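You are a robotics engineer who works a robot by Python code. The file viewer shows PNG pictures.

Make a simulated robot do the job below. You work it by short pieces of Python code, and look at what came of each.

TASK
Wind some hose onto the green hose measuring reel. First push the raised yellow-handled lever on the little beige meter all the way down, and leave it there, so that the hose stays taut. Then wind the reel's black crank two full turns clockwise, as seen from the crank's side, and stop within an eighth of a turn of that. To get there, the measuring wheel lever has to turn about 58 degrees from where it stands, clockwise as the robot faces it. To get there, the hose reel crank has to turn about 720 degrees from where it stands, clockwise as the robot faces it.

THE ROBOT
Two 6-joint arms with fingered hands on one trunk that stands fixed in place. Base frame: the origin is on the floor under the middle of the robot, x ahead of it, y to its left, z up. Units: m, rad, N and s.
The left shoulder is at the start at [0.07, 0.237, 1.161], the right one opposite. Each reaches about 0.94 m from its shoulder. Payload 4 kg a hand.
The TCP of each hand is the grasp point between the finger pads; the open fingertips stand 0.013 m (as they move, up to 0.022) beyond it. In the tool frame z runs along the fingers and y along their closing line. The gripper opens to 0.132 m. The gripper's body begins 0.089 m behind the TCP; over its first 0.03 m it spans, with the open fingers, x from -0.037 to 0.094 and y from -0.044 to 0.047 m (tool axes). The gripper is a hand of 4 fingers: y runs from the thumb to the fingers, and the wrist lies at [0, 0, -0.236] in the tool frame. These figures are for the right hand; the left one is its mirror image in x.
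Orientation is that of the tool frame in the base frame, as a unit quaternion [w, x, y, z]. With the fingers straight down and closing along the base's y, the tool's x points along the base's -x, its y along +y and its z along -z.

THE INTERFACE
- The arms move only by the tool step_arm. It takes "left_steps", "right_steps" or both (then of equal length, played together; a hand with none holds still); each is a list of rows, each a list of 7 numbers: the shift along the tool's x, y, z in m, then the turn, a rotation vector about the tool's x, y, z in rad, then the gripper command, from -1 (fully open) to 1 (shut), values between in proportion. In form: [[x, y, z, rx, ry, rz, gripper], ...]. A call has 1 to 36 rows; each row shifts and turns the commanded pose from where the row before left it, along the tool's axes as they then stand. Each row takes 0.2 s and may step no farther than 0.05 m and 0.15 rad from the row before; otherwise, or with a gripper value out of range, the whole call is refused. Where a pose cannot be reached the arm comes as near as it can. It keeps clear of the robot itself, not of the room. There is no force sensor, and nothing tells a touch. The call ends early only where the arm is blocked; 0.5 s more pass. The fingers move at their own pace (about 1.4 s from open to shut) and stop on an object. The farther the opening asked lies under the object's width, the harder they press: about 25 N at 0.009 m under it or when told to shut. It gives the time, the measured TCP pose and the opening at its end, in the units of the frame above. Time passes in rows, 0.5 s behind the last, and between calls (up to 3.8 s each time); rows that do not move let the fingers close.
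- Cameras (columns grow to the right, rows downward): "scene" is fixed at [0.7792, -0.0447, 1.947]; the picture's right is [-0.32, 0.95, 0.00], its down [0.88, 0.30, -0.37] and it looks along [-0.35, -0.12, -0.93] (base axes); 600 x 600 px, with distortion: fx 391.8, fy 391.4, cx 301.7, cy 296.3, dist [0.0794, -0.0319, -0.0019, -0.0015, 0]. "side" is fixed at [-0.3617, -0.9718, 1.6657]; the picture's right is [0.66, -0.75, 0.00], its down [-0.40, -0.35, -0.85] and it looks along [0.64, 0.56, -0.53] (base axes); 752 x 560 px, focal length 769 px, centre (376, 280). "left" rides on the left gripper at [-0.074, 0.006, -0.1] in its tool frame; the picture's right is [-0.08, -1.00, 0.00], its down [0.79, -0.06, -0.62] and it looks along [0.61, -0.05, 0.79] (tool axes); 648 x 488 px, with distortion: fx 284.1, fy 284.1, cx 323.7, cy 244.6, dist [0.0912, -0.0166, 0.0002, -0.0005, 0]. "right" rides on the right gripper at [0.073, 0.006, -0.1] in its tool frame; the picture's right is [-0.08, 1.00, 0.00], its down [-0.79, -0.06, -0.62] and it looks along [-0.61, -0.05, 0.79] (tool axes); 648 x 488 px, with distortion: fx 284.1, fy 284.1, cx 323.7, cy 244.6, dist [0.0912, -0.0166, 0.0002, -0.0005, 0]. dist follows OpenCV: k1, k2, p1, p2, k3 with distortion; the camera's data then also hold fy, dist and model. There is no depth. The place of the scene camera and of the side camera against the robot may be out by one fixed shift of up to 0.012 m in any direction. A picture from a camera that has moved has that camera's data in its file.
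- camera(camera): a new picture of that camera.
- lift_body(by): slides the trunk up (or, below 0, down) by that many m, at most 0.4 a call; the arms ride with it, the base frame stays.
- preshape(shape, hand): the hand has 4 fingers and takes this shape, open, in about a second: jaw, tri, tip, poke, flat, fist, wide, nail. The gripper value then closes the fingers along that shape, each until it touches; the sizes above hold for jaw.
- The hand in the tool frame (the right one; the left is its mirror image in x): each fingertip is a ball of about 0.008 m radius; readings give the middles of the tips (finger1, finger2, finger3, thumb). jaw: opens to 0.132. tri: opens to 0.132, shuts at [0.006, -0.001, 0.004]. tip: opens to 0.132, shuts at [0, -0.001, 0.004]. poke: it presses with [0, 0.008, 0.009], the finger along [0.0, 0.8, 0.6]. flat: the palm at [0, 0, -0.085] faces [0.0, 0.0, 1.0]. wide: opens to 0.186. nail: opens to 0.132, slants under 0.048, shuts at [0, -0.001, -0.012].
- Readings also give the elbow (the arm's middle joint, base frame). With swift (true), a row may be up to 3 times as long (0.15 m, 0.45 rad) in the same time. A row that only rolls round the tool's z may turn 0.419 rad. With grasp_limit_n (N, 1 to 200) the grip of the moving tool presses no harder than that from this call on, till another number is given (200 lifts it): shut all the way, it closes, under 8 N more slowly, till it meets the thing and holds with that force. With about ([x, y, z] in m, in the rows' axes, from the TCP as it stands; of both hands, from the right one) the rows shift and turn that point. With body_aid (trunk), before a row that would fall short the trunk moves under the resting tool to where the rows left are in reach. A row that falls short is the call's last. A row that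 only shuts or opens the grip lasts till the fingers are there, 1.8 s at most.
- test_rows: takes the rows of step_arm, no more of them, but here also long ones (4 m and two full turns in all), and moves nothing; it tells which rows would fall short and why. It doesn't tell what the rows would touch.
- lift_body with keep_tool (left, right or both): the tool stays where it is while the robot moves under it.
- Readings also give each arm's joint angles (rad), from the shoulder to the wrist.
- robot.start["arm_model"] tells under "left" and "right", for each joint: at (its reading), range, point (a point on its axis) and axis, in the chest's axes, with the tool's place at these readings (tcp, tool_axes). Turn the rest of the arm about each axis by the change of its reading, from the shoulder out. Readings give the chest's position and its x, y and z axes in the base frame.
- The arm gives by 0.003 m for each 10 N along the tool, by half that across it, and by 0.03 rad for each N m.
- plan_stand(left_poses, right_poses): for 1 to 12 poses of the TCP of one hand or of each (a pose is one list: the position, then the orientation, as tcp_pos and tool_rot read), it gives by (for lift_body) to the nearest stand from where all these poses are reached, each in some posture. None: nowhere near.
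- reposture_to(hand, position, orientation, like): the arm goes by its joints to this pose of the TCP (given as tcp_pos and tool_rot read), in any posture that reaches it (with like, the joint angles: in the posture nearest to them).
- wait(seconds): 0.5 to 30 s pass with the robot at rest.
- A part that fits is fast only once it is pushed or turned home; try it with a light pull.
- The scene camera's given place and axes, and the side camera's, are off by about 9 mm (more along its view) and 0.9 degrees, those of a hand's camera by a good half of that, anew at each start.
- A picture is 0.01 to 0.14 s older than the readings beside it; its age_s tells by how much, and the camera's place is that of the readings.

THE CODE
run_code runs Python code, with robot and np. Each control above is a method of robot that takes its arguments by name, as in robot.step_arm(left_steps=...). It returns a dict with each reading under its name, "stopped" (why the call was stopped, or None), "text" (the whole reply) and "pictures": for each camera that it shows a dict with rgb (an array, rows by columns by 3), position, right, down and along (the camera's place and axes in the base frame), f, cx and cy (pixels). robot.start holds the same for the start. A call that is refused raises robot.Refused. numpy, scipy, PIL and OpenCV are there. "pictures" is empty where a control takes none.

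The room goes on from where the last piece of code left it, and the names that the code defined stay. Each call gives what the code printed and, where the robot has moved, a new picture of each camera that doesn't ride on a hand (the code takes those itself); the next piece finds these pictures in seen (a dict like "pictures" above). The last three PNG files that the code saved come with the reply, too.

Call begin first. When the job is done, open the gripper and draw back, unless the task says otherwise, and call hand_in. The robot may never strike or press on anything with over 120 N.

Request:
begin()

```text
The code runs in /workdir/runs/start0.
time: 0.0
left_tcp_pos: [0.4342, 0.3708, 1.1097]
left_tool_rot: [0.0, 0.0, 1.0, -0.001]
left_width: 0.1317
left_shape: jaw
left_fingertips: [[-0.0234, 0.0744, 0.0047], [-0.0008, 0.0739, 0.0055], [0.0231, 0.074, 0.0051], [0.0002, -0.0759, 0.0033]]
left_joint angles: [-0.051, 2.56, 0.0, 2.004, 2.503, -1.164, 1.822]
left_elbow: [0.1155, 0.4334, 1.4595]
right_tcp_pos: [0.3219, -0.4168, 1.2292]
right_tool_rot: [0.0, -0.001, 1.0, 0.0]
right_width: 0.1316
right_shape: jaw
right_fingertips: [[0.0224, 0.0744, 0.0055], [-0.0002, 0.0739, 0.0044], [-0.0232, 0.0741, 0.0052], [0.0002, -0.0748, 0.0041]]
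right_joint angles: [0.435, 2.332, 0.0, 1.986, -0.724, 1.703, 1.868]
right_elbow: [-0.0056, -0.498, 1.3983]
trunk travel left (down, up): [-0.643, 0.297]
chest position: [0.0001, -0.0008, 1.1615]
chest axes: [[1.0, 0.0006, -0.0002], [-0.0006, 1.0, 0.0], [0.0002, 0.0, 1.0]]
at 0 s; pictures: scene, side
```

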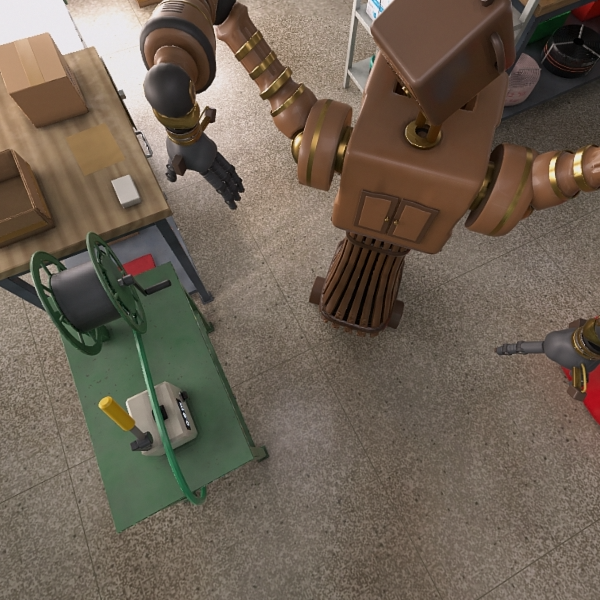

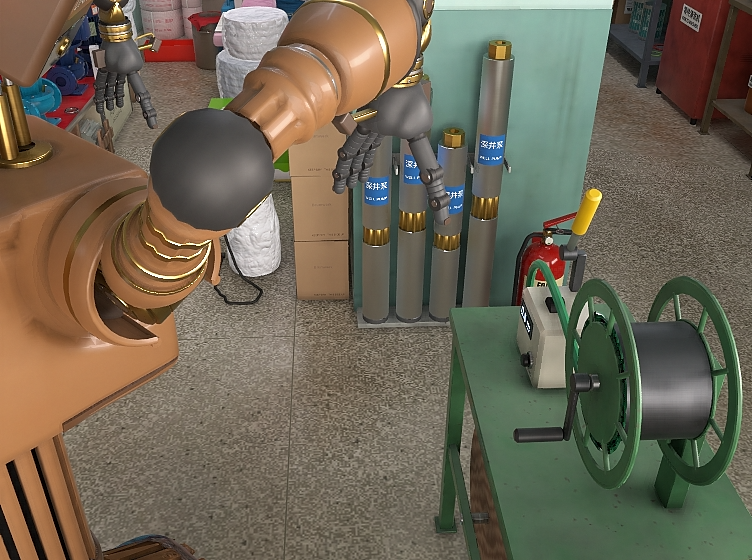

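```python
import json
def show(d,depth=0):
    for k,v in d.items():
        if k=='pictures':
            for c,p in v.items():
                print(c,{kk:(vv if kk!='rgb' else vv.shape) for kk,vv in p.items()})
        elif k!='text': print(k,v)
show(robot.start)
from PIL import Image
def save(p,name,crop=None,scale=1):
    im=Image.fromarray(p['rgb'])
    if crop: im=im.crop(crop)
    if scale!=1: im=im.resize((int(im.width*scale),int(im.height*scale)),Image.LANCZOS)
    im.save(name)
r=robot.camera(camera='right'); show(r); pr=r['pictures']['right']
save(pr,'r.png')
save(robot.start['pictures']['scene'],'sc.png',(0,200,300,560),3)
save(robot.start['pictures']['side'],'sd.png',(440,160,752,560),3)
```

```text
stopped None
time 0.0
left_tcp_pos [0.4342, 0.3708, 1.1097]
left_tool_rot [0.0, 0.0, 1.0, -0.001]
left_width 0.1317
left_shape jaw
left_fingertips [[-0.0234, 0.0744, 0.0047], [-0.0008, 0.0739, 0.0055], [0.0231, 0.074, 0.0051], [0.0002, -0.0759, 0.0033]]
left_joint angles [-0.051, 2.56, 0.0, 2.004, 2.503, -1.164, 1.822]
left_elbow [0.1155, 0.4334, 1.4595]
right_tcp_pos [0.3219, -0.4168, 1.2292]
right_tool_rot [0.0, -0.001, 1.0, 0.0]
right_width 0.1316
right_shape jaw
right_fingertips [[0.0224, 0.0744, 0.0055], [-0.0002, 0.0739, 0.0044], [-0.0232, 0.0741, 0.0052], [0.0002, -0.0748, 0.0041]]
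right_joint angles [0.435, 2.332, 0.0, 1.986, -0.724, 1.703, 1.868]
right_elbow [-0.0056, -0.498, 1.3983]
trunk travel left (down, up) [-0.643, 0.297]
chest position [0.0001, -0.0008, 1.1615]
chest axes [[1.0, 0.0006, -0.0002], [-0.0006, 1.0, 0.0], [0.0002, 0.0, 1.0]]
scene {'position': array([ 0.7792, -0.0447,  1.947 ]), 'right': array([-0.3204,  0.9473,  0.    ]), 'down': array([ 0.8808,  0.2979, -0.3681]), 'along': array([-0.3487, -0.1179, -0.9298]), 'f': 391.8, 'cx': 301.7, 'cy': 296.3, 'fy': 391.4, 'dist': array([ 0.0794, -0.0319, -0.0019, -0.0015,  0.    ]), 'model': 'radial', 'age_s': 0.105, 'rgb': (600, 600, 3)}
right {'position': array([ 0.2482, -0.4123,  1.331 ]), 'right': array([ 7.560e-02,  9.971e-01, -3.000e-04]), 'down': array([ 0.7854, -0.0593,  0.6161]), 'along': array([ 0.6144, -0.0468, -0.7876]), 'f': 284.1, 'cx': 323.7, 'cy': 244.6, 'fy': 284.1, 'dist': array([ 0.0912, -0.0166,  0.0002, -0.0005,  0.    ]), 'model': 'radial', 'age_s': 0.027, 'rgb': (488, 648, 3)}
left {'position': array([0.509 , 0.3784, 1.2088]), 'right': array([ 0.0763, -0.9971,  0.0012]), 'down': array([-0.7847, -0.0592,  0.617 ]), 'along': array([-0.6151, -0.0481, -0.787 ]), 'f': 284.1, 'cx': 323.7, 'cy': 244.6, 'fy': 284.1, 'dist': array([ 0.0912, -0.0166,  0.0002, -0.0005,  0.    ]), 'model': 'radial', 'age_s': 0.038, 'rgb': (488, 648, 3)}
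side {'position': array([-0.3617, -0.9718,  1.6657]), 'right': array([ 0.6583, -0.7528,  0.    ]), 'down': array([-0.4001, -0.3498, -0.8471]), 'along': array([ 0.6377,  0.5576, -0.5314]), 'f': 769.3, 'cx': 376.0, 'cy': 280.0, 'age_s': 0.09, 'rgb': (560, 752, 3)}
arm_model {'left': {'at': [-0.05027, 2.56005, 0.0, 2.00277, 2.5028, -1.16326, 1.82247], 'range': [[-1.15192, 2.96706], [-0.40143, 2.56563], [0.0, 0.0], [0.03491, 2.51327], [-2.86234, 2.86234], [-2.00713, 2.00713], [-3.00197, 3.00197]], 'point': [[0.0697, 0.1638, 0.0003], [0.0697, 0.2367, 0.0003], [0.0742, 0.2958, 0.09], [0.1159, 0.4336, 0.2978], [0.2274, 0.4241, 0.2777], [0.4341, 0.3706, 0.186], [0.4341, 0.3706, 0.131]], 'axis': [[0.0, -1.0, 0.0], [0.9988, 0.0, -0.0499], [0.0, 0.0, 0.0], [-0.0274, 0.8356, -0.5487], [-0.8895, 0.23, 0.3948], [-0.2499, -0.9683, 0.0012], [-0.0013, 0.0015, 1.0]], 'slides': [False, False, False, False, False, False, False], 'tcp': [0.4344, 0.3703, -0.0504], 'tool_axes': [[-1.0, 0.0009, -0.0013], [0.0009, 1.0, -0.0015], [0.0013, -0.0015, -1.0]]}, 'right': {'at': [0.43441, 2.33211, 0.0, 1.98636, -0.72414, 1.70396, 1.86803], 'range': [[-1.15192, 2.96706], [-0.40143, 2.56563], [0.0, 0.0], [0.03491, 2.51327], [-2.86234, 2.86234], [-2.00713, 2.00713], [-3.00197, 3.00197]], 'point': [[0.0697, -0.1638, 0.0003], [0.0697, -0.2367, 0.0003], [0.0385, -0.3146, 0.0675], [-0.006, -0.4962, 0.2377], [0.1007, -0.485, 0.2754], [0.3207, -0.4171, 0.3062], [0.3207, -0.4171, 0.2512]], 'axis': [[0.0, -1.0, 0.0], [-0.9071, 0.0, -0.421], [0.0, 0.0, 0.0], [-0.3048, 0.6899, 0.6567], [0.9471, 0.2923, 0.1326], [-0.2949, 0.9555, 0.0001], [-0.0002, 0.0, -1.0]], 'slides': [False, False, False, False, False, False, False], 'tcp': [0.3206, -0.4171, 0.0698], 'tool_axes': [[-1.0, -0.002, 0.0002], [-0.002, 1.0, 0.0], [-0.0002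, 0.0, -1.0]]}}
stopped None
taken 
right {'position': array([ 0.2482, -0.4123,  1.331 ]), 'right': array([ 7.560e-02,  9.971e-01, -3.000e-04]), 'down': array([ 0.7854, -0.0593,  0.6161]), 'along': array([ 0.6144, -0.0468, -0.7876]), 'f': 284.1, 'cx': 323.7, 'cy': 244.6, 'fy': 284.1, 'dist': array([ 0.0912, -0.0166,  0.0002, -0.0005,  0.    ]), 'model': 'radial', 'age_s': 0.027, 'rgb': (488, 648, 3)}
at 0 s; pictures: r.png, sc.png, sd.png
```

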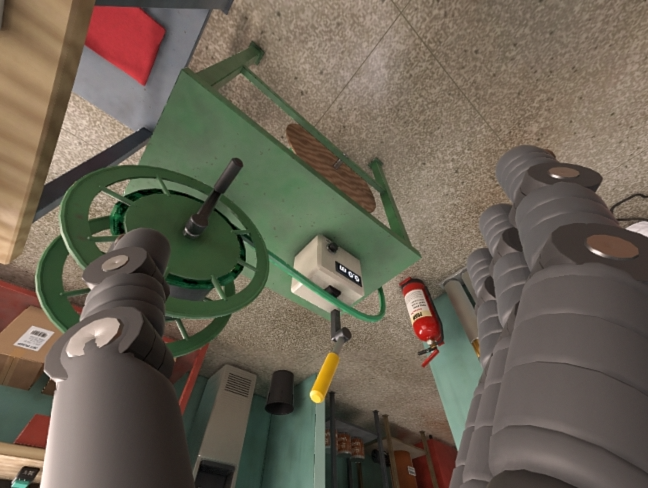

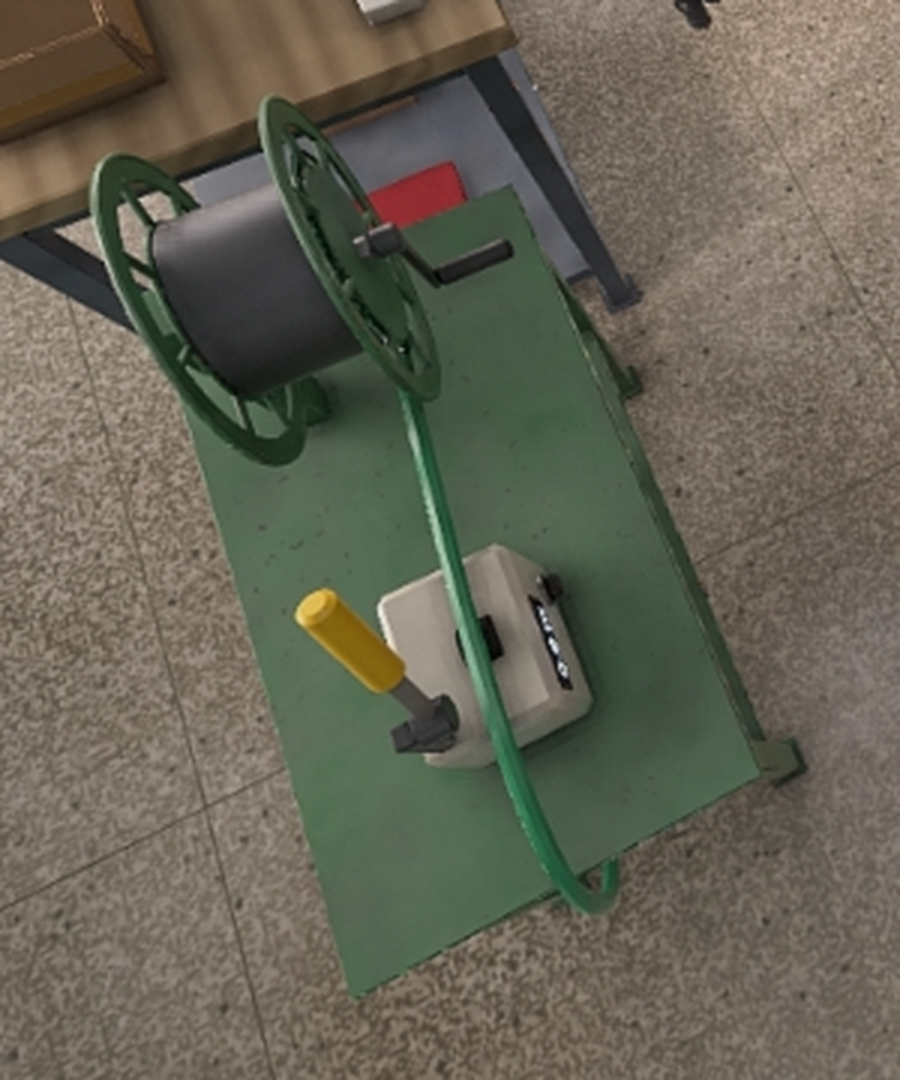

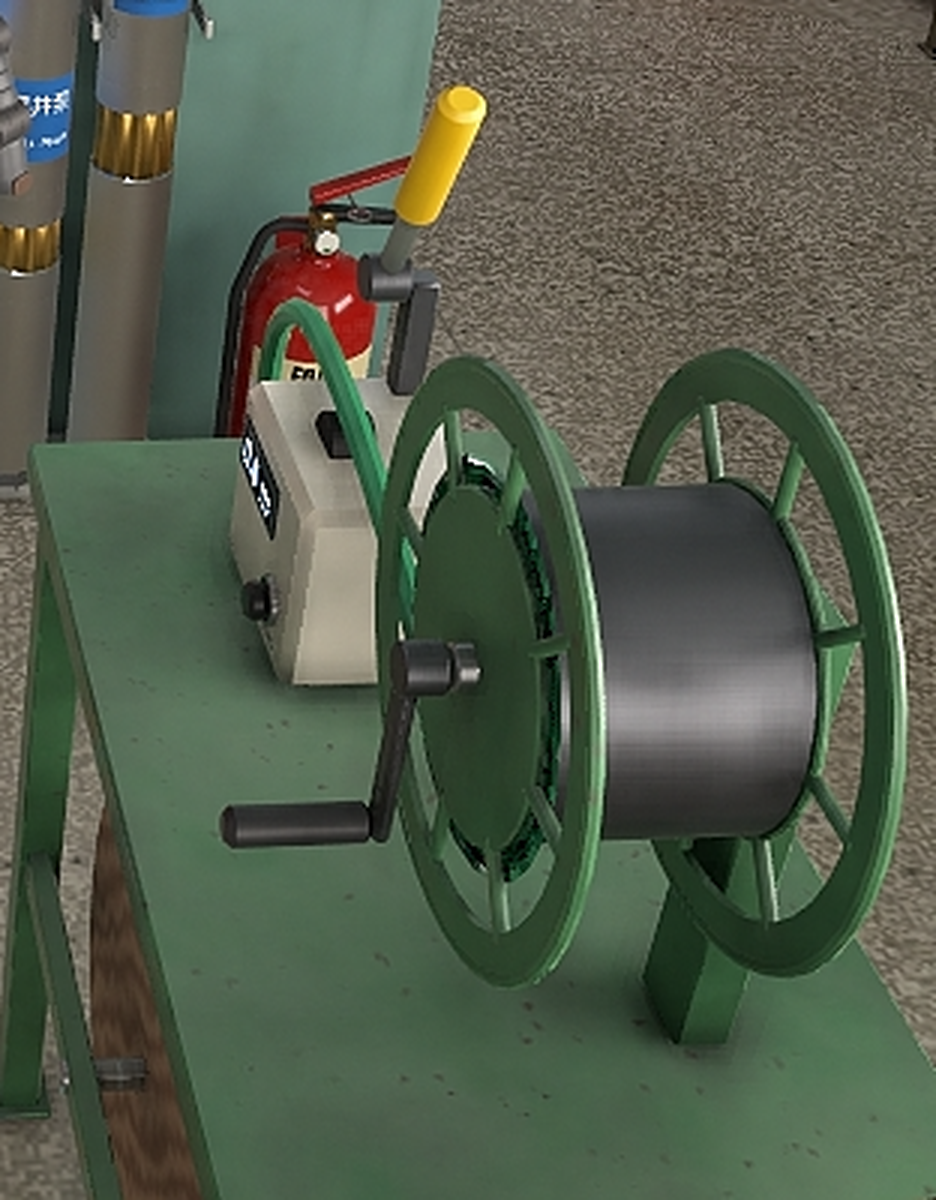

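```python
import cv2
from scipy.spatial.transform import Rotation as Rot
np.set_printoptions(precision=4,suppress=True)
def K(p): return np.array([[p['f'],0,p['cx']],[0,p.get('fy',p['f']),p['cy']],[0,0,1.]])
def Rc(p): return np.array([p['right'],p['down'],p['along']],float)
def ray(p,uv):
    d=p.get('dist'); d=np.zeros(5) if d is None else np.array(d,float)
    x=cv2.undistortPoints(np.array([[uv]],float),K(p),d)[0,0]
    v=Rc(p).T@np.array([x[0],x[1],1]); return np.array(p['position'],float),v/np.linalg.norm(v)
def proj(p,X):
    X=np.atleast_2d(X).astype(float)
    d=p.get('dist'); d=np.zeros(5) if d is None else np.array(d,float)
    Y=(X-p['position'])@Rc(p).T
    return cv2.projectPoints(Y,np.zeros(3),np.zeros(3),K(p),d)[0][:,0]
def tri(*obs):
    A=np.zeros((3,3));b=np.zeros(3)
    for p,uv in obs:
        o,v=ray(p,uv);M=np.eye(3)-np.outer(v,v);A+=M;b+=M@o
    X=np.linalg.solve(A,b)
    return X,[np.round(proj(p,X)[0]-uv,1) for p,uv in obs]
S0=robot.start['pictures']['scene'];D0=robot.start['pictures']['side'];R0=pr
sc=lambda x,y:(x/3,200+y/3); sd=lambda x,y:(440+x/3,160+y/3)
print('lever tip',tri((S0,sc(316,606)),(D0,sd(461,101)),(R0,(317,397))))
print('yellow base',tri((S0,sc(387,675)),(D0,sd(417,215)),(R0,(333,355))))
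print('lever pivot',tri((S0,sc(440,722)),(D0,sd(388,278)),(R0,(337,337))))
print('handle end',tri((S0,sc(509,249)),(D0,sd(226,826)),(R0,(238,162))))
print('handle root',tri((S0,sc(439,274)),(D0,sd(372,822)),(R0,(217,191))))
print('hub',tri((S0,sc(385,240)),(D0,sd(425,668)),(R0,(198,220))))
print('table corner far-left',tri((S0,sc(757,775)),(D0,sd(33,447)),(R0,(420,256))))
print('table corner right',tri((S0,sc(513,186)),(R0,(185,69))))
save(R0,'r.png',(130,130,420,420),3.5)
```

```text
lever tip (array([ 0.8093, -0.4639,  1.0794]), [array([ 3.7, -1.5]), array([5.1, 0.6]), array([1.9, 1.7])])
yellow base (array([ 0.8413, -0.4342,  0.9796]), [array([ 4.3, -1.5]), array([5.1, 0.9]), array([1.1, 2. ])])
lever pivot (array([ 0.8657, -0.4131,  0.9146]), [array([ 0.3, -2.5]), array([6.2, 1.4]), array([5.3, 0.3])])
handle end (array([ 0.4401, -0.5727,  0.84  ]), [array([ 4. , -2.6]), array([9.8, 1.5]), array([3.9, 2.6])])
handle root (array([ 0.4901, -0.6259,  0.8422]), [array([ 3.5, -2.1]), array([8.9, 0.6]), array([3.5, 1.4])])
hub (array([ 0.4985, -0.6337,  0.9381]), [array([ 4.9, -2.3]), array([7.8, 2.7]), array([2.7, 4.9])])
table corner far-left (array([ 0.8291, -0.1675,  0.6858]), [array([ 4.4, -2.5]), array([4.4, 3.2]), array([0.6, 3.5])])
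table corner right (array([ 0.3175, -0.6996,  0.6486]), [array([1.3, 0.3]), array([-2.2,  0.8])])
at 0 s; pictures: r.png
```

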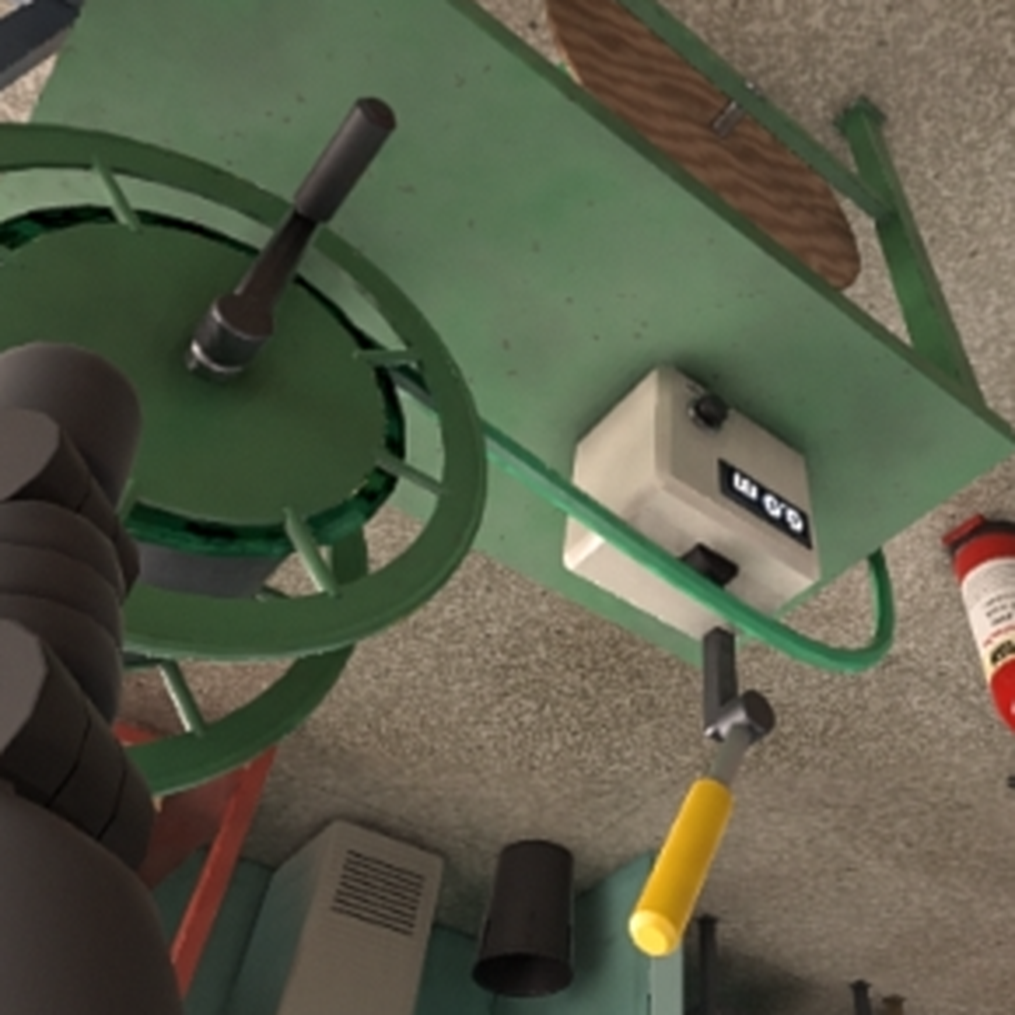

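```python
from scipy.optimize import least_squares
AM=robot.start['arm_model']
def q2R(q): return Rot.from_quat([q[1],q[2],q[3],q[0]]).as_matrix()
def R2q(R):
    q=Rot.from_matrix(R).as_quat(); return [float(q[3]),float(q[0]),float(q[1]),float(q[2])]
def fk(h,q,chest=np.array([0,0,1.1615]),pts=False):
    m=AM[h];R=np.eye(3);t=np.zeros(3);P=[]
    for i in range(7):
        a=np.array(m['axis'][i]);p=np.array(m['point'][i])
        P.append(R@p+t+chest)
        if np.linalg.norm(a)<.5: continue
        Ri=Rot.from_rotvec(a/np.linalg.norm(a)*(q[i]-m['at'][i])).as_matrix()
        t=t+R@(p-Ri@p);R=R@Ri
    pos=R@np.array(m['tcp'])+t+chest; Rt=R@np.array(m['tool_axes']).T
    return (pos,Rt,np.array(P)) if pts else (pos,Rt)
idx=[0,1,3,4,5,6]
def ik(h,pos,R,q0,chest=np.array([0,0,1.1615])):
    rg=np.array(AM[h]['range'])[idx]
    def f(x):
        q=np.zeros(7);q[idx]=x;p,Rt=fk(h,q,chest)
        return np.r_[p-pos,0.3*Rot.from_matrix(Rt@R.T).as_rotvec()]
    x0=np.clip(np.array(q0)[idx],rg[:,0]+1e-4,rg[:,1]-1e-4)
    s=least_squares(f,x0,bounds=(rg[:,0],rg[:,1]))
    q=np.zeros(7);q[idx]=s.x
    return q,np.linalg.norm(s.fun)
def allik(h,pos,R,chest=np.array([0,0,1.1615]),n=25):
    rg=np.array(AM[h]['range']);out=[];rs=np.random.RandomState(0)
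    for i in range(n):
        q,e=ik(h,pos,R,rs.uniform(rg[:,0],rg[:,1]),chest)
        if e<2e-3 and not any(np.abs(q-o).max()<0.05 for o in out): out.append(q)
    return out
def frame(z,x):
    z=np.array(z,float);z/=np.linalg.norm(z);x=np.array(x,float);x=x-z*(x@z);x/=np.linalg.norm(x)
    return np.array([x,np.cross(z,x),z]).T
n=np.array([0.69,-0.72,0]);n/=np.linalg.norm(n); up=np.array([0,0,1.]); rt=np.cross(n,up)
print(rt)
for nm,x in [('xup',up),('xright',rt),('xleft',-rt),('xdown',-up)]:
    print(nm)
    for q in allik('right',np.array([0.46,-0.595,0.94]),frame(n,x)):
        print('  ',q,fk('right',q,pts=True)[2][3])
print(robot.start['text'])
```

```text
[-0.722  -0.6919  0.    ]
xup
xright
xleft
xdown
time: 0.0
left_tcp_pos: [0.4342, 0.3708, 1.1097]
left_tool_rot: [0.0, 0.0, 1.0, -0.001]
left_width: 0.1317
left_shape: jaw
left_fingertips: [[-0.0234, 0.0744, 0.0047], [-0.0008, 0.0739, 0.0055], [0.0231, 0.074, 0.0051], [0.0002, -0.0759, 0.0033]]
left_joint angles: [-0.051, 2.56, 0.0, 2.004, 2.503, -1.164, 1.822]
left_elbow: [0.1155, 0.4334, 1.4595]
right_tcp_pos: [0.3219, -0.4168, 1.2292]
right_tool_rot: [0.0, -0.001, 1.0, 0.0]
right_width: 0.1316
right_shape: jaw
right_fingertips: [[0.0224, 0.0744, 0.0055], [-0.0002, 0.0739, 0.0044], [-0.0232, 0.0741, 0.0052], [0.0002, -0.0748, 0.0041]]
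right_joint angles: [0.435, 2.332, 0.0, 1.986, -0.724, 1.703, 1.868]
right_elbow: [-0.0056, -0.498, 1.3983]
trunk travel left (down, up): [-0.643, 0.297]
chest position: [0.0001, -0.0008, 1.1615]
chest axes: [[1.0, 0.0006, -0.0002], [-0.0006, 1.0, 0.0], [0.0002, 0.0, 1.0]]
at 0 s; pictures: none, as the robot has not moved
```

```python
for h in ['left','right']:
    q=robot.start[h+'_joint angles']; print(fk(h,q,pts=True), robot.start[h+'_tcp_pos'])
rg=np.array(AM['right']['range']);rs=np.random.RandomState(0)
for i in range(6):
    print(ik('right',np.array([0.46,-0.595,0.94]),frame(n,up),rs.uniform(rg[:,0],rg[:,1])))
print(robot.plan_stand(right_poses=[[0.46,-0.595,0.94]+R2q(frame(n,up))])['text'])
```

```text
(array([0.4338, 0.3701, 1.1105]), array([[-1.    ,  0.002 , -0.0012],
       [ 0.002 ,  1.    , -0.0016],
       [ 0.0012, -0.0016, -1.    ]]), array([[0.0697, 0.1638, 1.1618],
       [0.0697, 0.2367, 1.1618],
       [0.0743, 0.2958, 1.2515],
       [0.1161, 0.4336, 1.4593],
       [0.2276, 0.424 , 1.439 ],
       [0.4341, 0.3704, 1.3469],
       [0.4339, 0.3704, 1.2919]])) [0.4342, 0.3708, 1.1097]
(array([ 0.3208, -0.4171,  1.2315]), array([[-1.    , -0.0019,  0.0015],
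       [-0.0019,  1.    ,  0.0006],
       [-0.0015,  0.0006, -1.    ]]), array([[ 0.0697, -0.1638,  1.1618],
       [ 0.0697, -0.2367,  1.1618],
       [ 0.0385, -0.3146,  1.229 ],
       [-0.0061, -0.4962,  1.3991],
       [ 0.1005, -0.4851,  1.4369],
       [ 0.3205, -0.4172,  1.4679],
       [ 0.3206, -0.4172,  1.4129]])) [0.3219, -0.4168, 1.2292]
(array([-1.1363,  2.4105,  0.    ,  2.1487, -2.8623,  1.9065,  1.3648]), np.float64(0.06211438216110579))
(array([ 2.9671,  2.212 ,  0.    ,  0.0349, -2.7286,  1.7463,  2.4541]), np.float64(0.422644895708197))
(array([-0.7749,  1.5712,  0.    ,  2.201 ,  2.6357,  1.6131,  0.6009]), np.float64(0.00785331295746051))
(array([-0.3424,  0.8833,  0.    ,  2.1897, -0.7268, -1.3718,  3.002 ]), np.float64(0.05176015722329553))
(array([-0.7749,  1.5712,  0.    ,  2.201 , -0.5059, -1.6131, -2.5407]), np.float64(0.00783671945388547))
(array([-0.3424,  0.8833,  0.    ,  2.1897, -0.7268, -1.3718,  3.002 ]), np.float64(0.05176015725160958))
by: 0.1
at 0 s; pictures: scene, side
```

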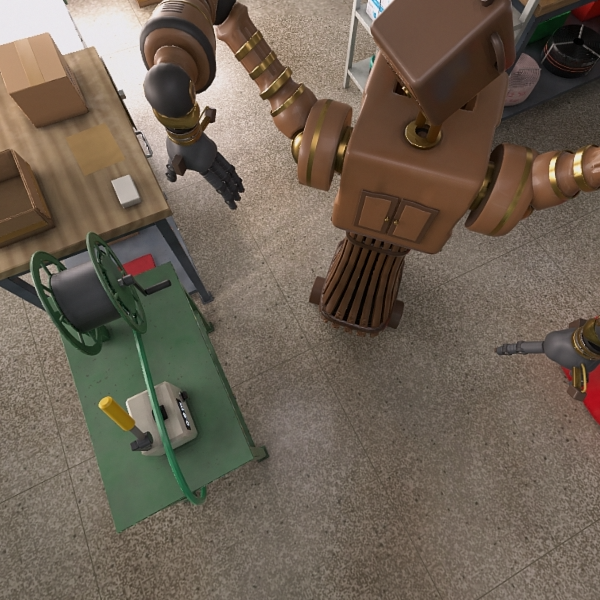

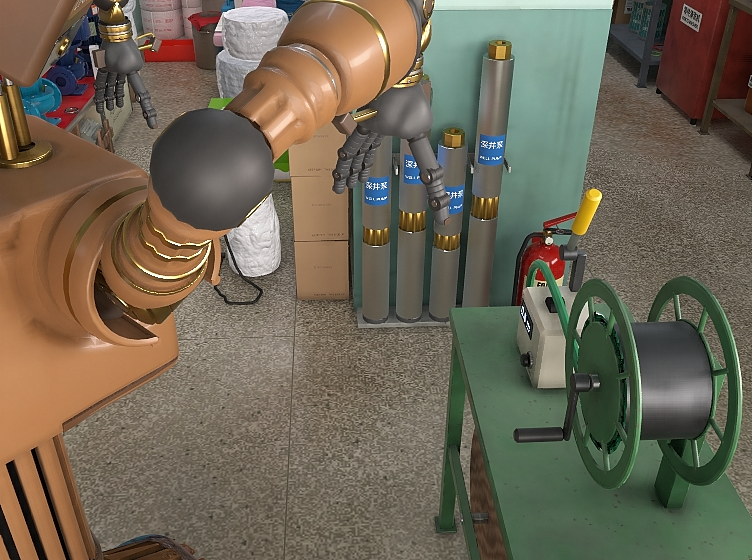

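```python
C=np.array([0.455,-0.59,0.94]);rad=0.1
rg=np.array(AM['right']['range'])
def margin(q,h='right'):
    rg=np.array(AM[h]['range']);return np.minimum(q-rg[:,0],rg[:,1]-q)[idx].min()
for dz in [0.15,0.2,0.25]:
    ch=np.array([0,0,1.1615+dz])
    for nm,x in [('xup',up),('xright',rt),('xleft',-rt)]:
        R=frame(n,x)
        for q in allik('right',C-rad*up,R,ch,n=14):
            Q=[];E=[];EL=[]
            for th in np.linspace(0,2*np.pi,17):
                q,e=ik('right',C-rad*up*np.cos(th)-rad*rt*np.sin(th),R,q,ch);Q.append(q);E.append(e);EL.append(fk('right',q,ch,True)[2][3])
            Q=np.array(Q);EL=np.array(EL)
            if max(E)<2e-3: print(dz,nm,'min',Q.min(0).round(2),'max',Q.max(0).round(2),'elb',EL.min(0).round(2),EL.max(0).round(2))
```

```text
0.2 xup min [-0.74  0.29  0.    1.3   1.46  0.82  0.04] max [-0.19  1.02  0.    2.    2.2   1.21  0.77] elb [-0.06 -0.54  1.02] [ 0.04 -0.34  1.2 ]
0.2 xright min [-0.74  0.29  0.    1.3  -1.68 -1.21 -1.53] max [-0.19  1.02  0.    2.   -0.94 -0.82 -0.8 ] elb [-0.06 -0.54  1.02] [ 0.04 -0.34  1.2 ]
0.2 xright min [-0.74  0.29  0.    1.3   1.46  0.82  1.61] max [-0.19  1.02  0.    2.    2.2   1.21  2.34] elb [-0.06 -0.54  1.02] [ 0.04 -0.34  1.2 ]
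0.2 xleft min [-0.74  0.29  0.    1.3   1.46  0.82 -1.53] max [-0.19  1.02  0.    2.    2.2   1.21 -0.8 ] elb [-0.06 -0.54  1.02] [ 0.04 -0.34  1.2 ]
0.2 xleft min [-0.74  0.29  0.    1.3  -1.68 -1.21  1.61] max [-0.19  1.02  0.    2.   -0.94 -0.82  2.34] elb [-0.06 -0.54  1.02] [ 0.04 -0.34  1.2 ]
0.25 xup min [-0.62  0.25  0.    1.03 -1.89 -1.05 -2.96] max [-0.11  0.8   0.    1.86 -1.11 -0.81 -2.17] elb [-0.05 -0.49  1.06] [ 0.06 -0.32  1.19]
0.25 xup min [-0.62  0.25  0.    1.03  1.25  0.81  0.18] max [-0.11  0.8   0.    1.86  2.03  1.05  0.97] elb [-0.05 -0.49  1.06] [ 0.06 -0.32  1.19]
0.25 xright min [-0.62  0.25  0.    1.03 -1.89 -1.05 -1.39] max [-0.11  0.8   0.    1.86 -1.11 -0.81 -0.6 ] elb [-0.05 -0.49  1.06] [ 0.06 -0.32  1.19]
0.25 xright min [-0.62  0.25  0.    1.03  1.25  0.81  1.75] max [-0.11  0.8   0.    1.86  2.03  1.05  2.54] elb [-0.05 -0.49  1.06] [ 0.06 -0.32  1.19]
0.25 xleft min [-0.62  0.25  0.    1.03  1.25  0.81 -1.39] max [-0.11  0.8   0.    1.86  2.03  1.05 -0.6 ] elb [-0.05 -0.49  1.06] [ 0.06 -0.32  1.19]
0.25 xleft min [-0.62  0.25  0.    1.03 -1.89 -1.05  1.75] max [-0.11  0.8   0.    1.86 -1.11 -0.81  2.54] elb [-0.05 -0.49  1.06] [ 0.06 -0.32  1.19]
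at 0 s; pictures: none, as the robot has not moved
```

```python
state=dict(robot.start)
def upd(r):
    for k,v in r.items():
        if k not in('pictures','text'): state[k]=v
    return r
def cur(h='right'): return np.array(state[h+'_tcp_pos'],float),q2R(state[h+'_tool_rot'])
def chest(): return np.array(state['chest position'],float)
def rows_from(p,R,poses,grip):
    rows=[]
    for i,(p2,R2) in enumerate(poses):
        g=grip[i] if hasattr(grip,'__len__') else grip
        rows.append([float(v) for v in np.r_[R.T@(p2-p),Rot.from_matrix(R.T@R2).as_rotvec(),g]]);p,R=p2,R2
    return rows
def line(p,R,p2,R2,ds=0.03,da=0.12):
    rv=Rot.from_matrix(R.T@R2).as_rotvec()
    N=max(1,int(np.ceil(max(np.linalg.norm(p2-p)/ds,np.linalg.norm(rv)/da))))
    return [(p+(p2-p)*k/N,R@Rot.from_rotvec(rv*k/N).as_matrix()) for k in range(1,N+1)]
def sim(poses,h='right',q=None,ch=None,verbose=True):
    q=np.array(state[h+'_joint angles']) if q is None else q
    ch=chest() if ch is None else ch
    for i,(p,R) in enumerate(poses):
        q,e=ik(h,p,R,q,ch)
        if verbose and (i%3==0 or i==len(poses)-1 or e>2e-3): print(i,q.round(2),round(e,4),'elb',fk(h,q,ch,True)[2][3].round(2))
    return q
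piv=np.array([0.8657,-0.4131,0.9146])
def Ldir(a): return np.cos(np.radians(a))*rt+np.sin(np.radians(a))*up
for s in [1,-1]:
    for a in [65,7]:
        print(s,a)
        for q in allik('right',piv+0.13*Ldir(a),frame(n,s*Ldir(a)),n=16): print('   ',q.round(2),fk('right',q,pts=True)[2][3].round(2))
p,R=cur()
for s in [1,-1]:
    print('path',s);sim(line(p,R,piv+0.13*Ldir(65)-0.15*n+0.05*up,frame(n,s*Ldir(65))))
print('bench corner',tri((S0,(172,214)),(R0,(12,262))))
```

```text
1 65
    [ 0.75  0.09  0.    1.24 -1.1  -0.86  3.  ] [ 0.34 -0.27  0.92]
    [ 0.76  0.09  0.    1.23  2.03  0.86 -0.12] [ 0.34 -0.27  0.92]
1 7
    [0.52 0.2  0.   1.3  2.02 0.79 1.08] [ 0.27 -0.31  0.87]
    [ 0.52  0.2   0.    1.3  -1.12 -0.79 -2.06] [ 0.27 -0.31  0.87]
-1 65
    [ 0.76  0.09  0.    1.23 -1.11 -0.86 -0.13] [ 0.34 -0.27  0.92]
    [0.75 0.09 0.   1.24 2.04 0.86 3.  ] [ 0.34 -0.27  0.92]
-1 7
    [ 0.52  0.2   0.    1.3  -1.12 -0.79  1.08] [ 0.27 -0.31  0.87]
    [ 0.52  0.2   0.    1.3   2.02  0.79 -2.06] [ 0.27 -0.31  0.87]
path 1
0 [ 0.33  2.46  0.    1.99 -0.72  1.6   1.76] 0.0 elb [ 0.01 -0.46  1.44]
1 [ 0.24  2.57  0.    2.   -0.73  1.51  1.67] 0.0029 elb [ 0.03 -0.43  1.46]
2 [ 0.21  2.57  0.    2.02 -0.8   1.46  1.62] 0.0227 elb [ 0.04 -0.43  1.46]
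3 [ 0.18  2.57  0.    2.05 -0.88  1.4   1.59] 0.0418 elb [ 0.05 -0.43  1.46]
4 [ 0.15  2.57  0.    2.08 -0.96  1.35  1.56] 0.0601 elb [ 0.06 -0.43  1.46]
5 [ 0.12  2.57  0.    2.11 -1.06  1.29  1.54] 0.0774 elb [ 0.06 -0.43  1.46]
6 [ 0.1   2.57  0.    2.14 -1.17  1.24  1.52] 0.0934 elb [ 0.07 -0.43  1.46]
7 [ 0.06  2.57  0.    2.17 -1.29  1.19  1.52] 0.108 elb [ 0.08 -0.43  1.46]
8 [ 0.03  2.57  0.    2.21 -1.43  1.15  1.54] 0.1211 elb [ 0.09 -0.43  1.46]
9 [-0.01  2.57  0.    2.24 -1.58  1.11  1.56] 0.1326 elb [ 0.1  -0.43  1.46]
10 [-0.06  2.57  0.    2.27 -1.74  1.1   1.59] 0.1423 elb [ 0.12 -0.43  1.46]
11 [-0.11  2.57  0.    2.29 -1.91  1.1   1.62] 0.1503 elb [ 0.13 -0.43  1.46]
12 [-0.17  2.57  0.    2.3  -2.08  1.11  1.65] 0.1567 elb [ 0.15 -0.43  1.45]
13 [-0.23  2.57  0.    2.3  -2.25  1.14  1.66] 0.1615 elb [ 0.17 -0.43  1.45]
14 [-0.3   2.57  0.    2.3  -2.4   1.17  1.67] 0.1648 elb [ 0.19 -0.43  1.44]
15 [-0.37  2.57  0.    2.28 -2.55  1.21  1.66] 0.1669 elb [ 0.21 -0.43  1.43]
16 [-0.44  2.57  0.    2.26 -2.68  1.24  1.64] 0.1679 elb [ 0.23 -0.43  1.42]
17 [-0.51  2.57  0.    2.23 -2.81  1.27  1.61] 0.1681 elb [ 0.24 -0.43  1.41]
18 [-0.53  2.57  0.    2.19 -2.86  1.25  1.54] 0.1683 elb [ 0.25 -0.43  1.4 ]
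19 [-0.52  2.57  0.    2.16 -2.86  1.19  1.45] 0.1727 elb [ 0.25 -0.43  1.41]
path -1
0 [ 0.42  2.34  0.    2.03 -0.77  1.57  1.95] 0.0 elb [-0.  -0.5  1.4]
3 [ 0.36  2.39  0.    2.17 -0.99  1.17  2.28] 0.0 elb [ 0.01 -0.48  1.42]
6 [ 0.16  2.57  0.    2.29 -1.4   0.75  2.89] 0.0004 elb [ 0.05 -0.43  1.46]
7 [ 0.11  2.57  0.    2.26 -1.51  0.71  3.  ] 0.0238 elb [ 0.07 -0.43  1.46]
8 [ 0.06  2.57  0.    2.19 -1.53  0.67  3.  ] 0.059 elb [ 0.08 -0.43  1.46]
9 [-0.    2.57  0.    2.12 -1.53  0.62  3.  ] 0.0943 elb [ 0.1  -0.43  1.46]
10 [-0.06  2.57  0.    2.05 -1.53  0.57  3.  ] 0.1294 elb [ 0.12 -0.43  1.46]
11 [-0.12  2.57  0.    1.97 -1.52  0.52  3.  ] 0.1642 elb [ 0.14 -0.43  1.46]
12 [-0.19  2.57  0.    1.89 -1.51  0.46  3.  ] 0.1987 elb [ 0.16 -0.43  1.45]
13 [-0.26  2.57  0.    1.81 -1.48  0.4   3.  ] 0.2328 elb [ 0.18 -0.43  1.44]
14 [-0.34  2.57  0.    1.72 -1.44  0.32  3.  ] 0.2663 elb [ 0.2  -0.43  1.43]
15 [-0.43  2.57  0.    1.62 -1.39  0.24  3.  ] 0.299 elb [ 0.22 -0.43  1.42]
bench corner (array([ 0.3588, -0.5352,  1.1862]), [array([-14.6, -21. ]), array([133.4,  -9.6])])
at 0 s; pictures: none, as the robot has not moved
```

```python
q0=np.array(state['right_joint angles'])
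Pv=np.array([0.62,-0.30,1.12]);Rv=frame(n,up)
for q in allik('right',Pv,Rv,n=20):
    print('sol',q.round(2))
    for t in np.linspace(0,1,9):
        p,R,P=fk('right',q0+(q-q0)*t,pts=True);print('    ',p.round(2),R[:,2].round(2),'wr',P[5].round(2),'elb',P[3].round(2))
def onz(p,uv,z):
    o,v=ray(p,uv);return o+v*(z-o[2])/v[2]
print([onz(S0,(172,214),z) for z in (0.7,0.8,0.9)], [onz(S0,(93,47),z) for z in (0.7,0.8,0.9)])
print(onz(S0,(208,298),0))
```

```text
[array([ 0.1558, -0.7592,  0.7   ]), array([ 0.2058, -0.7019,  0.8   ]), array([ 0.2558, -0.6446,  0.9   ])] [array([-0.4992, -1.4303,  0.7   ]), array([-0.3967, -1.3192,  0.8   ]), array([-0.2942, -1.2081,  0.9   ])]
[ 0.2178 -0.7594  0.    ]
at 0 s; pictures: none, as the robot has not moved
```

```python
for Pv,Rv in [(np.array([0.66,-0.38,1.15]),frame(n,up)),(np.array([0.62,-0.38,1.18]),frame(n-0.2*up,up))]:
  for q in allik('right',Pv,Rv,n=20):
    print('sol',q.round(2))
    for t in np.linspace(0,1,7):
        p,R,P=fk('right',q0+(q-q0)*t,pts=True);print('    ',p.round(2),R[:,2].round(2),'wr',P[5].round(2),'elb',P[3].round(2))
```

```text
sol [ 0.57 -0.11  0.    2.01 -0.98 -1.15  1.97]
     [ 0.32 -0.42  1.23] [ 0.  0. -1.] wr [ 0.32 -0.42  1.47] elb [-0.01 -0.5   1.4 ]
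     [ 0.45 -0.35  1.21] [ 0.41  0.48 -0.77] wr [ 0.35 -0.47  1.4 ] elb [ 0.04 -0.57  1.29]
     [ 0.54 -0.3   1.27] [ 0.63  0.76 -0.18] wr [ 0.39 -0.48  1.31] elb [ 0.11 -0.59  1.16]
     [ 0.59 -0.32  1.34] [0.67 0.59 0.44] wr [ 0.43 -0.46  1.24] elb [ 0.17 -0.56  1.04]
     [ 0.62 -0.38  1.36] [0.65 0.07 0.75] wr [ 0.47 -0.39  1.18] elb [ 0.23 -0.47  0.94]
     [ 0.65 -0.42  1.28] [ 0.67 -0.49  0.57] wr [ 0.49 -0.31  1.15] elb [ 0.27 -0.34  0.88]
     [ 0.66 -0.38  1.15] [ 0.69 -0.72  0.  ] wr [ 0.5  -0.21  1.15] elb [ 0.29 -0.2   0.88]
sol [ 0.57 -0.11  0.    2.01  2.16  1.15 -1.18]
     [ 0.32 -0.42  1.23] [ 0.  0. -1.] wr [ 0.32 -0.42  1.47] elb [-0.01 -0.5   1.4 ]
     [ 0.31 -0.3   1.24] [-0.16  0.73 -0.66] wr [ 0.35 -0.47  1.4 ] elb [ 0.04 -0.57  1.29]
     [ 0.29 -0.27  1.33] [-0.44  0.89  0.09] wr [ 0.39 -0.48  1.31] elb [ 0.11 -0.59  1.16]
     [ 0.29 -0.37  1.41] [-0.6   0.37  0.71] wr [ 0.43 -0.46  1.24] elb [ 0.17 -0.56  1.04]
     [ 0.38 -0.49  1.37] [-0.4  -0.42  0.81] wr [ 0.47 -0.39  1.18] elb [ 0.23 -0.47  0.94]
     [ 0.52 -0.52  1.25] [ 0.12 -0.89  0.44] wr [ 0.49 -0.31  1.15] elb [ 0.27 -0.34  0.88]
     [ 0.66 -0.38  1.15] [ 0.69 -0.72  0.  ] wr [ 0.5  -0.21  1.15] elb [ 0.29 -0.2   0.88]
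sol [ 0.71 -0.12  0.    2.12 -0.88 -1.5   1.75]
     [ 0.32 -0.42  1.23] [ 0.  0. -1.] wr [ 0.32 -0.42  1.47] elb [-0.01 -0.5   1.4 ]
     [ 0.45 -0.34  1.23] [ 0.46  0.51 -0.73] wr [ 0.34 -0.46  1.4 ] elb [ 0.04 -0.57  1.29]
     [ 0.53 -0.29  1.31] [ 0.65  0.76 -0.06] wr [ 0.38 -0.47  1.33] elb [ 0.11 -0.59  1.16]
     [ 0.56 -0.32  1.41] [0.62 0.5  0.6 ] wr [ 0.42 -0.44  1.26] elb [ 0.18 -0.56  1.04]
     [ 0.58 -0.41  1.42] [ 0.56 -0.11  0.82] wr [ 0.45 -0.38  1.22] elb [ 0.25 -0.47  0.96]
     [ 0.61 -0.45  1.32] [ 0.6  -0.65  0.47] wr [ 0.46 -0.3   1.21] elb [ 0.31 -0.34  0.91]
     [ 0.62 -0.38  1.18] [ 0.68 -0.71 -0.2 ] wr [ 0.46 -0.21  1.23] elb [ 0.32 -0.19  0.91]
sol [ 0.71 -0.12  0.    2.12  2.26  1.5  -1.39]
     [ 0.32 -0.42  1.23] [ 0.  0. -1.] wr [ 0.32 -0.42  1.47] elb [-0.01 -0.5   1.4 ]
     [ 0.29 -0.3   1.24] [-0.21  0.71 -0.67] wr [ 0.34 -0.46  1.4 ] elb [ 0.04 -0.57  1.29]
     [ 0.24 -0.28  1.33] [-0.58  0.82  0.02] wr [ 0.38 -0.47  1.33] elb [ 0.11 -0.59  1.16]
     [ 0.23 -0.38  1.4 ] [-0.79  0.25  0.56] wr [ 0.42 -0.44  1.26] elb [ 0.18 -0.56  1.04]
     [ 0.31 -0.51  1.36] [-0.59 -0.56  0.58] wr [ 0.45 -0.38  1.22] elb [ 0.25 -0.47  0.96]
     [ 0.47 -0.53  1.26] [ 0.01 -0.98  0.19] wr [ 0.46 -0.3   1.21] elb [ 0.31 -0.34  0.91]
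     [ 0.62 -0.38  1.18] [ 0.68 -0.71 -0.2 ] wr [ 0.46 -0.21  1.23] elb [ 0.32 -0.19  0.91]
at 0 s; pictures: none, as the robot has not moved
```

```python
Pv=np.array([0.66,-0.38,1.15]);Rv=frame(n,up)
r=upd(robot.reposture_to(hand='right',position=Pv.tolist(),orientation=R2q(Rv),like=[0.57,-0.11,0,2.01,2.16,1.15,-1.18]))
print(r['text'])
views=[]
def snap(name=None,cam='right'):
    p=robot.camera(camera=cam)['pictures'][cam]
    p=dict(p);p['tcp']=cur(cam);p['tips']=state[cam+'_fingertips'];views.append(p)
    if name: save(p,name,scale=1.5)
    return p
V1=snap('r.png')
```

```text
Traceback (most recent call last):
  File "code9", line 3, in <module>
    r=upd(robot.reposture_to(hand='right',position=Pv.tolist(),orientation=R2q(Rv),like=[0.57,-0.11,0,2.01,2.16,1.15,-1.18]))
          ~~~~~~~~~~~~~~~~~~^^^^^^^^^^^^^^^^^^^^^^^^^^^^^^^^^^^^^^^^^^^^^^^^^^^^^^^^^^^^^^^^^^^^^^^^^^^^^^^^^^^^^^^^^^^^^^^^
Refused: it found no way there; nothing moved
at 0 s; pictures: scene, side
```

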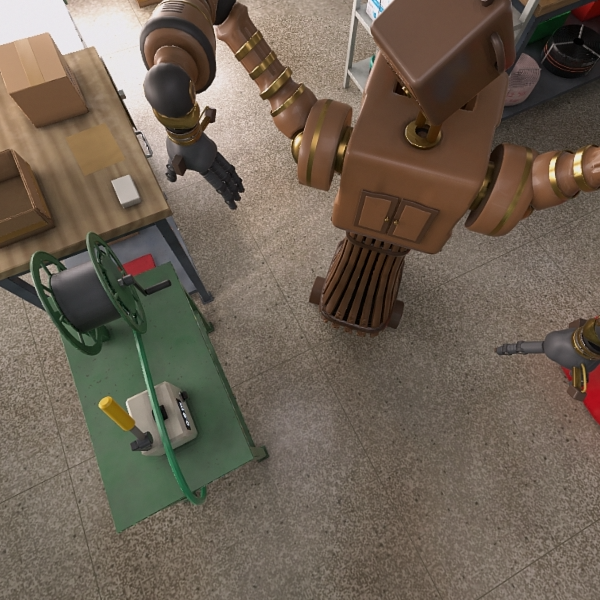

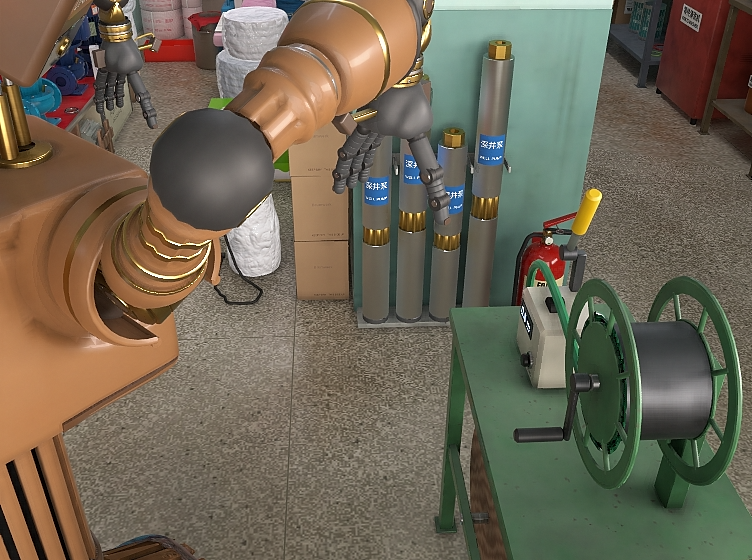

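```python
def jpath(qs,h='right',ch=None,ds=0.04,da=0.13):
    ch=chest() if ch is None else ch
    poses=[];Q=[];last=fk(h,qs[0],ch)
    dense=[qa+(qb-qa)*t for qa,qb in zip(qs[:-1],qs[1:]) for t in np.linspace(0,1,201)[1:]]
    lq=qs[0]
    for i,q in enumerate(dense):
        p,R=fk(h,q,ch)
        if np.linalg.norm(p-last[0])>ds or Rot.from_matrix(last[1].T@R).magnitude()>da or np.abs(q-lq).max()>0.15 or i==len(dense)-1:
            poses.append((p,R));Q.append(q);last=(p,R);lq=q
    return poses,Q
qv,_=ik('right',Pv,Rv,[0.57,-0.11,0,2.01,2.16,1.15,-1.18],chest())
qm=np.array([0.6,1.3,0,2.0,0.5,0.7,0.5])
poses,Q=jpath([q0,qm,qv])
for (p,R),q in list(zip(poses,Q))[::2]: print(p.round(2),R[:,2].round(2),q.round(2),fk('right',q,pts=True)[2][3].round(2))
print(len(poses))
rows=rows_from(*cur(),poses,-1)
print(robot.test_rows(right_steps=rows[:36])['text'])
```

```text
[ 0.33 -0.4   1.23] [ 0.03  0.11 -0.99] [ 0.44  2.29  0.    1.99 -0.67  1.66  1.81] [-0.   -0.51  1.39]
[ 0.35 -0.36  1.23] [ 0.08  0.32 -0.94] [ 0.46  2.19  0.    1.99 -0.56  1.57  1.68] [ 0.01 -0.53  1.36]
[ 0.36 -0.33  1.24] [ 0.12  0.52 -0.84] [ 0.47  2.1   0.    1.99 -0.45  1.48  1.56] [ 0.02 -0.55  1.34]
[ 0.37 -0.3   1.25] [ 0.13  0.7  -0.7 ] [ 0.49  2.01  0.    1.99 -0.34  1.39  1.44] [ 0.03 -0.56  1.31]
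[ 0.37 -0.27  1.28] [ 0.14  0.85 -0.51] [ 0.5   1.9   0.    1.99 -0.22  1.29  1.3 ] [ 0.04 -0.58  1.28]
[ 0.38 -0.25  1.32] [ 0.12  0.95 -0.29] [ 0.52  1.8   0.    1.99 -0.09  1.19  1.16] [ 0.06 -0.59  1.25]
[ 0.38 -0.25  1.36] [ 0.1   0.99 -0.04] [0.54 1.69 0.   1.99 0.03 1.08 1.02] [ 0.07 -0.59  1.22]
[ 0.39 -0.25  1.4 ] [0.08 0.98 0.21] [0.56 1.58 0.   2.   0.17 0.97 0.87] [ 0.09 -0.6   1.18]
[ 0.4  -0.27  1.44] [0.07 0.89 0.45] [0.58 1.45 0.   2.   0.32 0.85 0.71] [ 0.12 -0.59  1.14]
[ 0.42 -0.3   1.47] [0.08 0.74 0.67] [0.6  1.32 0.   2.   0.48 0.72 0.52] [ 0.15 -0.58  1.1 ]
[ 0.41 -0.33  1.48] [-0.03  0.56  0.83] [0.6  1.16 0.   2.   0.67 0.75 0.33] [ 0.18 -0.57  1.06]
[ 0.41 -0.37  1.47] [-0.11  0.32  0.94] [0.59 1.   0.   2.   0.85 0.8  0.15] [ 0.2  -0.54  1.02]
[ 0.42 -0.41  1.46] [-0.13  0.05  0.99] [ 0.59  0.85  0.    2.    1.03  0.84 -0.04] [ 0.23 -0.51  0.98]
[ 0.44 -0.45  1.43] [-0.1  -0.23  0.97] [ 0.59  0.7   0.    2.01  1.2   0.89 -0.21] [ 0.25 -0.47  0.95]
[ 0.47 -0.47  1.39] [-0.02 -0.46  0.89] [ 0.58  0.56  0.    2.01  1.37  0.94 -0.38] [ 0.26 -0.43  0.92]
[ 0.51 -0.49  1.35] [ 0.1  -0.66  0.75] [ 0.58  0.41  0.    2.01  1.54  0.98 -0.55] [ 0.28 -0.38  0.9 ]
[ 0.55 -0.49  1.29] [ 0.25 -0.79  0.57] [ 0.58  0.27  0.    2.01  1.7   1.03 -0.72] [ 0.28 -0.33  0.89]
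[ 0.59 -0.47  1.24] [ 0.41 -0.84  0.36] [ 0.57  0.13  0.    2.01  1.87  1.07 -0.88] [ 0.29 -0.28  0.88]
[ 0.63 -0.42  1.18] [ 0.58 -0.8   0.15] [ 0.57 -0.01  0.    2.01  2.03  1.12 -1.05] [ 0.29 -0.23  0.88]
[ 0.66 -0.38  1.15] [ 0.69 -0.72 -0.  ] [ 0.57 -0.12  0.    2.01  2.16  1.15 -1.18] [ 0.29 -0.19  0.88]
39
every row is in reach
right fingertips at the last pose, as now bent (base frame): [[0.549, -0.487, 1.232], [0.553, -0.491, 1.209], [0.557, -0.496, 1.187], [0.68, -0.413, 1.216]]
at 0 s; pictures: scene, side
```

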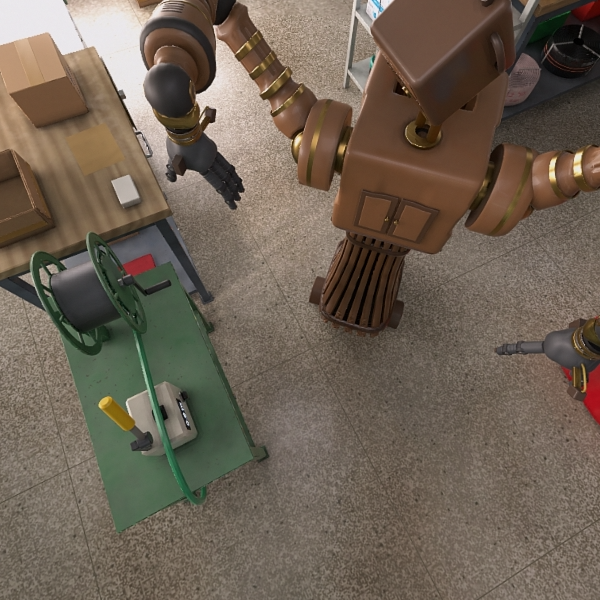

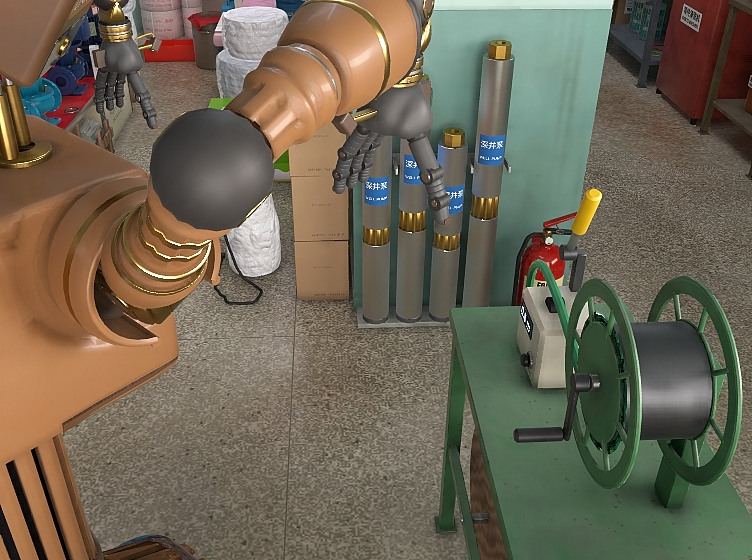

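```python
cmd={'right':cur()}
def run(poses,grip,h='right',**kw):
    rows=rows_from(*cmd[h],poses,grip)
    for i in range(0,len(rows),36):
        r=upd(robot.step_arm(**{h+'_steps':rows[i:i+36]},**kw))
        cmd[h]=poses[min(i+36,len(rows))-1]
        if r['stopped']:
            print('STOPPED',r['text']);cmd[h]=cur(h);return r
    p,R=cur(h)
    print('t',state['time'],'pos',p,'err',(p-cmd[h][0]),'rot err',Rot.from_matrix(R@cmd[h][1].T).as_rotvec(),'w',state[h+'_width'],'q',state[h+'_joint angles'])
    return r
def go(p,R=None,grip=-1,ds=0.03,da=0.12,h='right',**kw):
    R=cmd[h][1] if R is None else R
    return run(line(*cmd[h],np.array(p,float),R,ds,da),grip,h,**kw)
views=[]
def snap(name=None,cam='right'):
    p=robot.camera(camera=cam)['pictures'][cam]
    p=dict(p);p['tcp']=cur(cam);p['tips']=state[cam+'_fingertips'];views.append(p)
    if name: save(p,name,scale=1.5)
    return p
r=run(poses[:20],-1)
if not r['stopped']:
    r=run(poses[20:],-1);print(r['text'])
    V1=snap('r.png')
```

```text
t 4.6 pos [ 0.4158 -0.3138  1.4747] err [0.     0.0001 0.0006] rot err [-0.0027  0.0017 -0.0036] w 0.1316 q [0.593, 1.251, 0.0, 2.002, 0.592, 0.724, 0.414]
t 8.9 pos [ 0.6604 -0.3786  1.1499] err [ 0.0004  0.0014 -0.0001] rot err [ 0.0024  0.002  -0.0003] w 0.1316 q [0.569, -0.117, 0.0, 2.016, 2.161, 1.159, -1.182]
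time: 8.9
left_tcp_pos: [0.4351, 0.371, 1.1096]
left_tool_rot: [0.0, 0.0, 1.0, -0.001]
left_width: 0.1317
left_shape: jaw
left_fingertips: [[-0.0234, 0.0744, 0.0047], [-0.0008, 0.0739, 0.0055], [0.0231, 0.074, 0.0051], [0.0002, -0.0759, 0.0033]]
left_joint angles: [-0.052, 2.56, 0.0, 2.004, 2.503, -1.161, 1.824]
left_elbow: [0.1184, 0.4339, 1.4562]
right_tcp_pos: [0.6604, -0.3786, 1.1499]
right_tool_rot: [0.277, 0.651, -0.278, 0.649]
right_width: 0.1316
right_shape: jaw
right_fingertips: [[0.0224, 0.0744, 0.0055], [-0.0002, 0.0739, 0.0044], [-0.0232, 0.0741, 0.0052], [0.0002, -0.0748, 0.0041]]
right_joint angles: [0.569, -0.117, 0.0, 2.016, 2.161, 1.159, -1.182]
right_elbow: [0.2869, -0.1943, 0.8792]
right joints allow a turn about the tool's z of: [4.189, -1.745]
trunk travel left (down, up): [-0.643, 0.297]
chest position: [0.0007, 0.0, 1.162]
chest axes: [[1.0, -0.0002, -0.0003], [0.0002, 1.0, 0.0], [0.0003, 0.0, 1.0]]
at 9 s; pictures: scene, side, r.png
```

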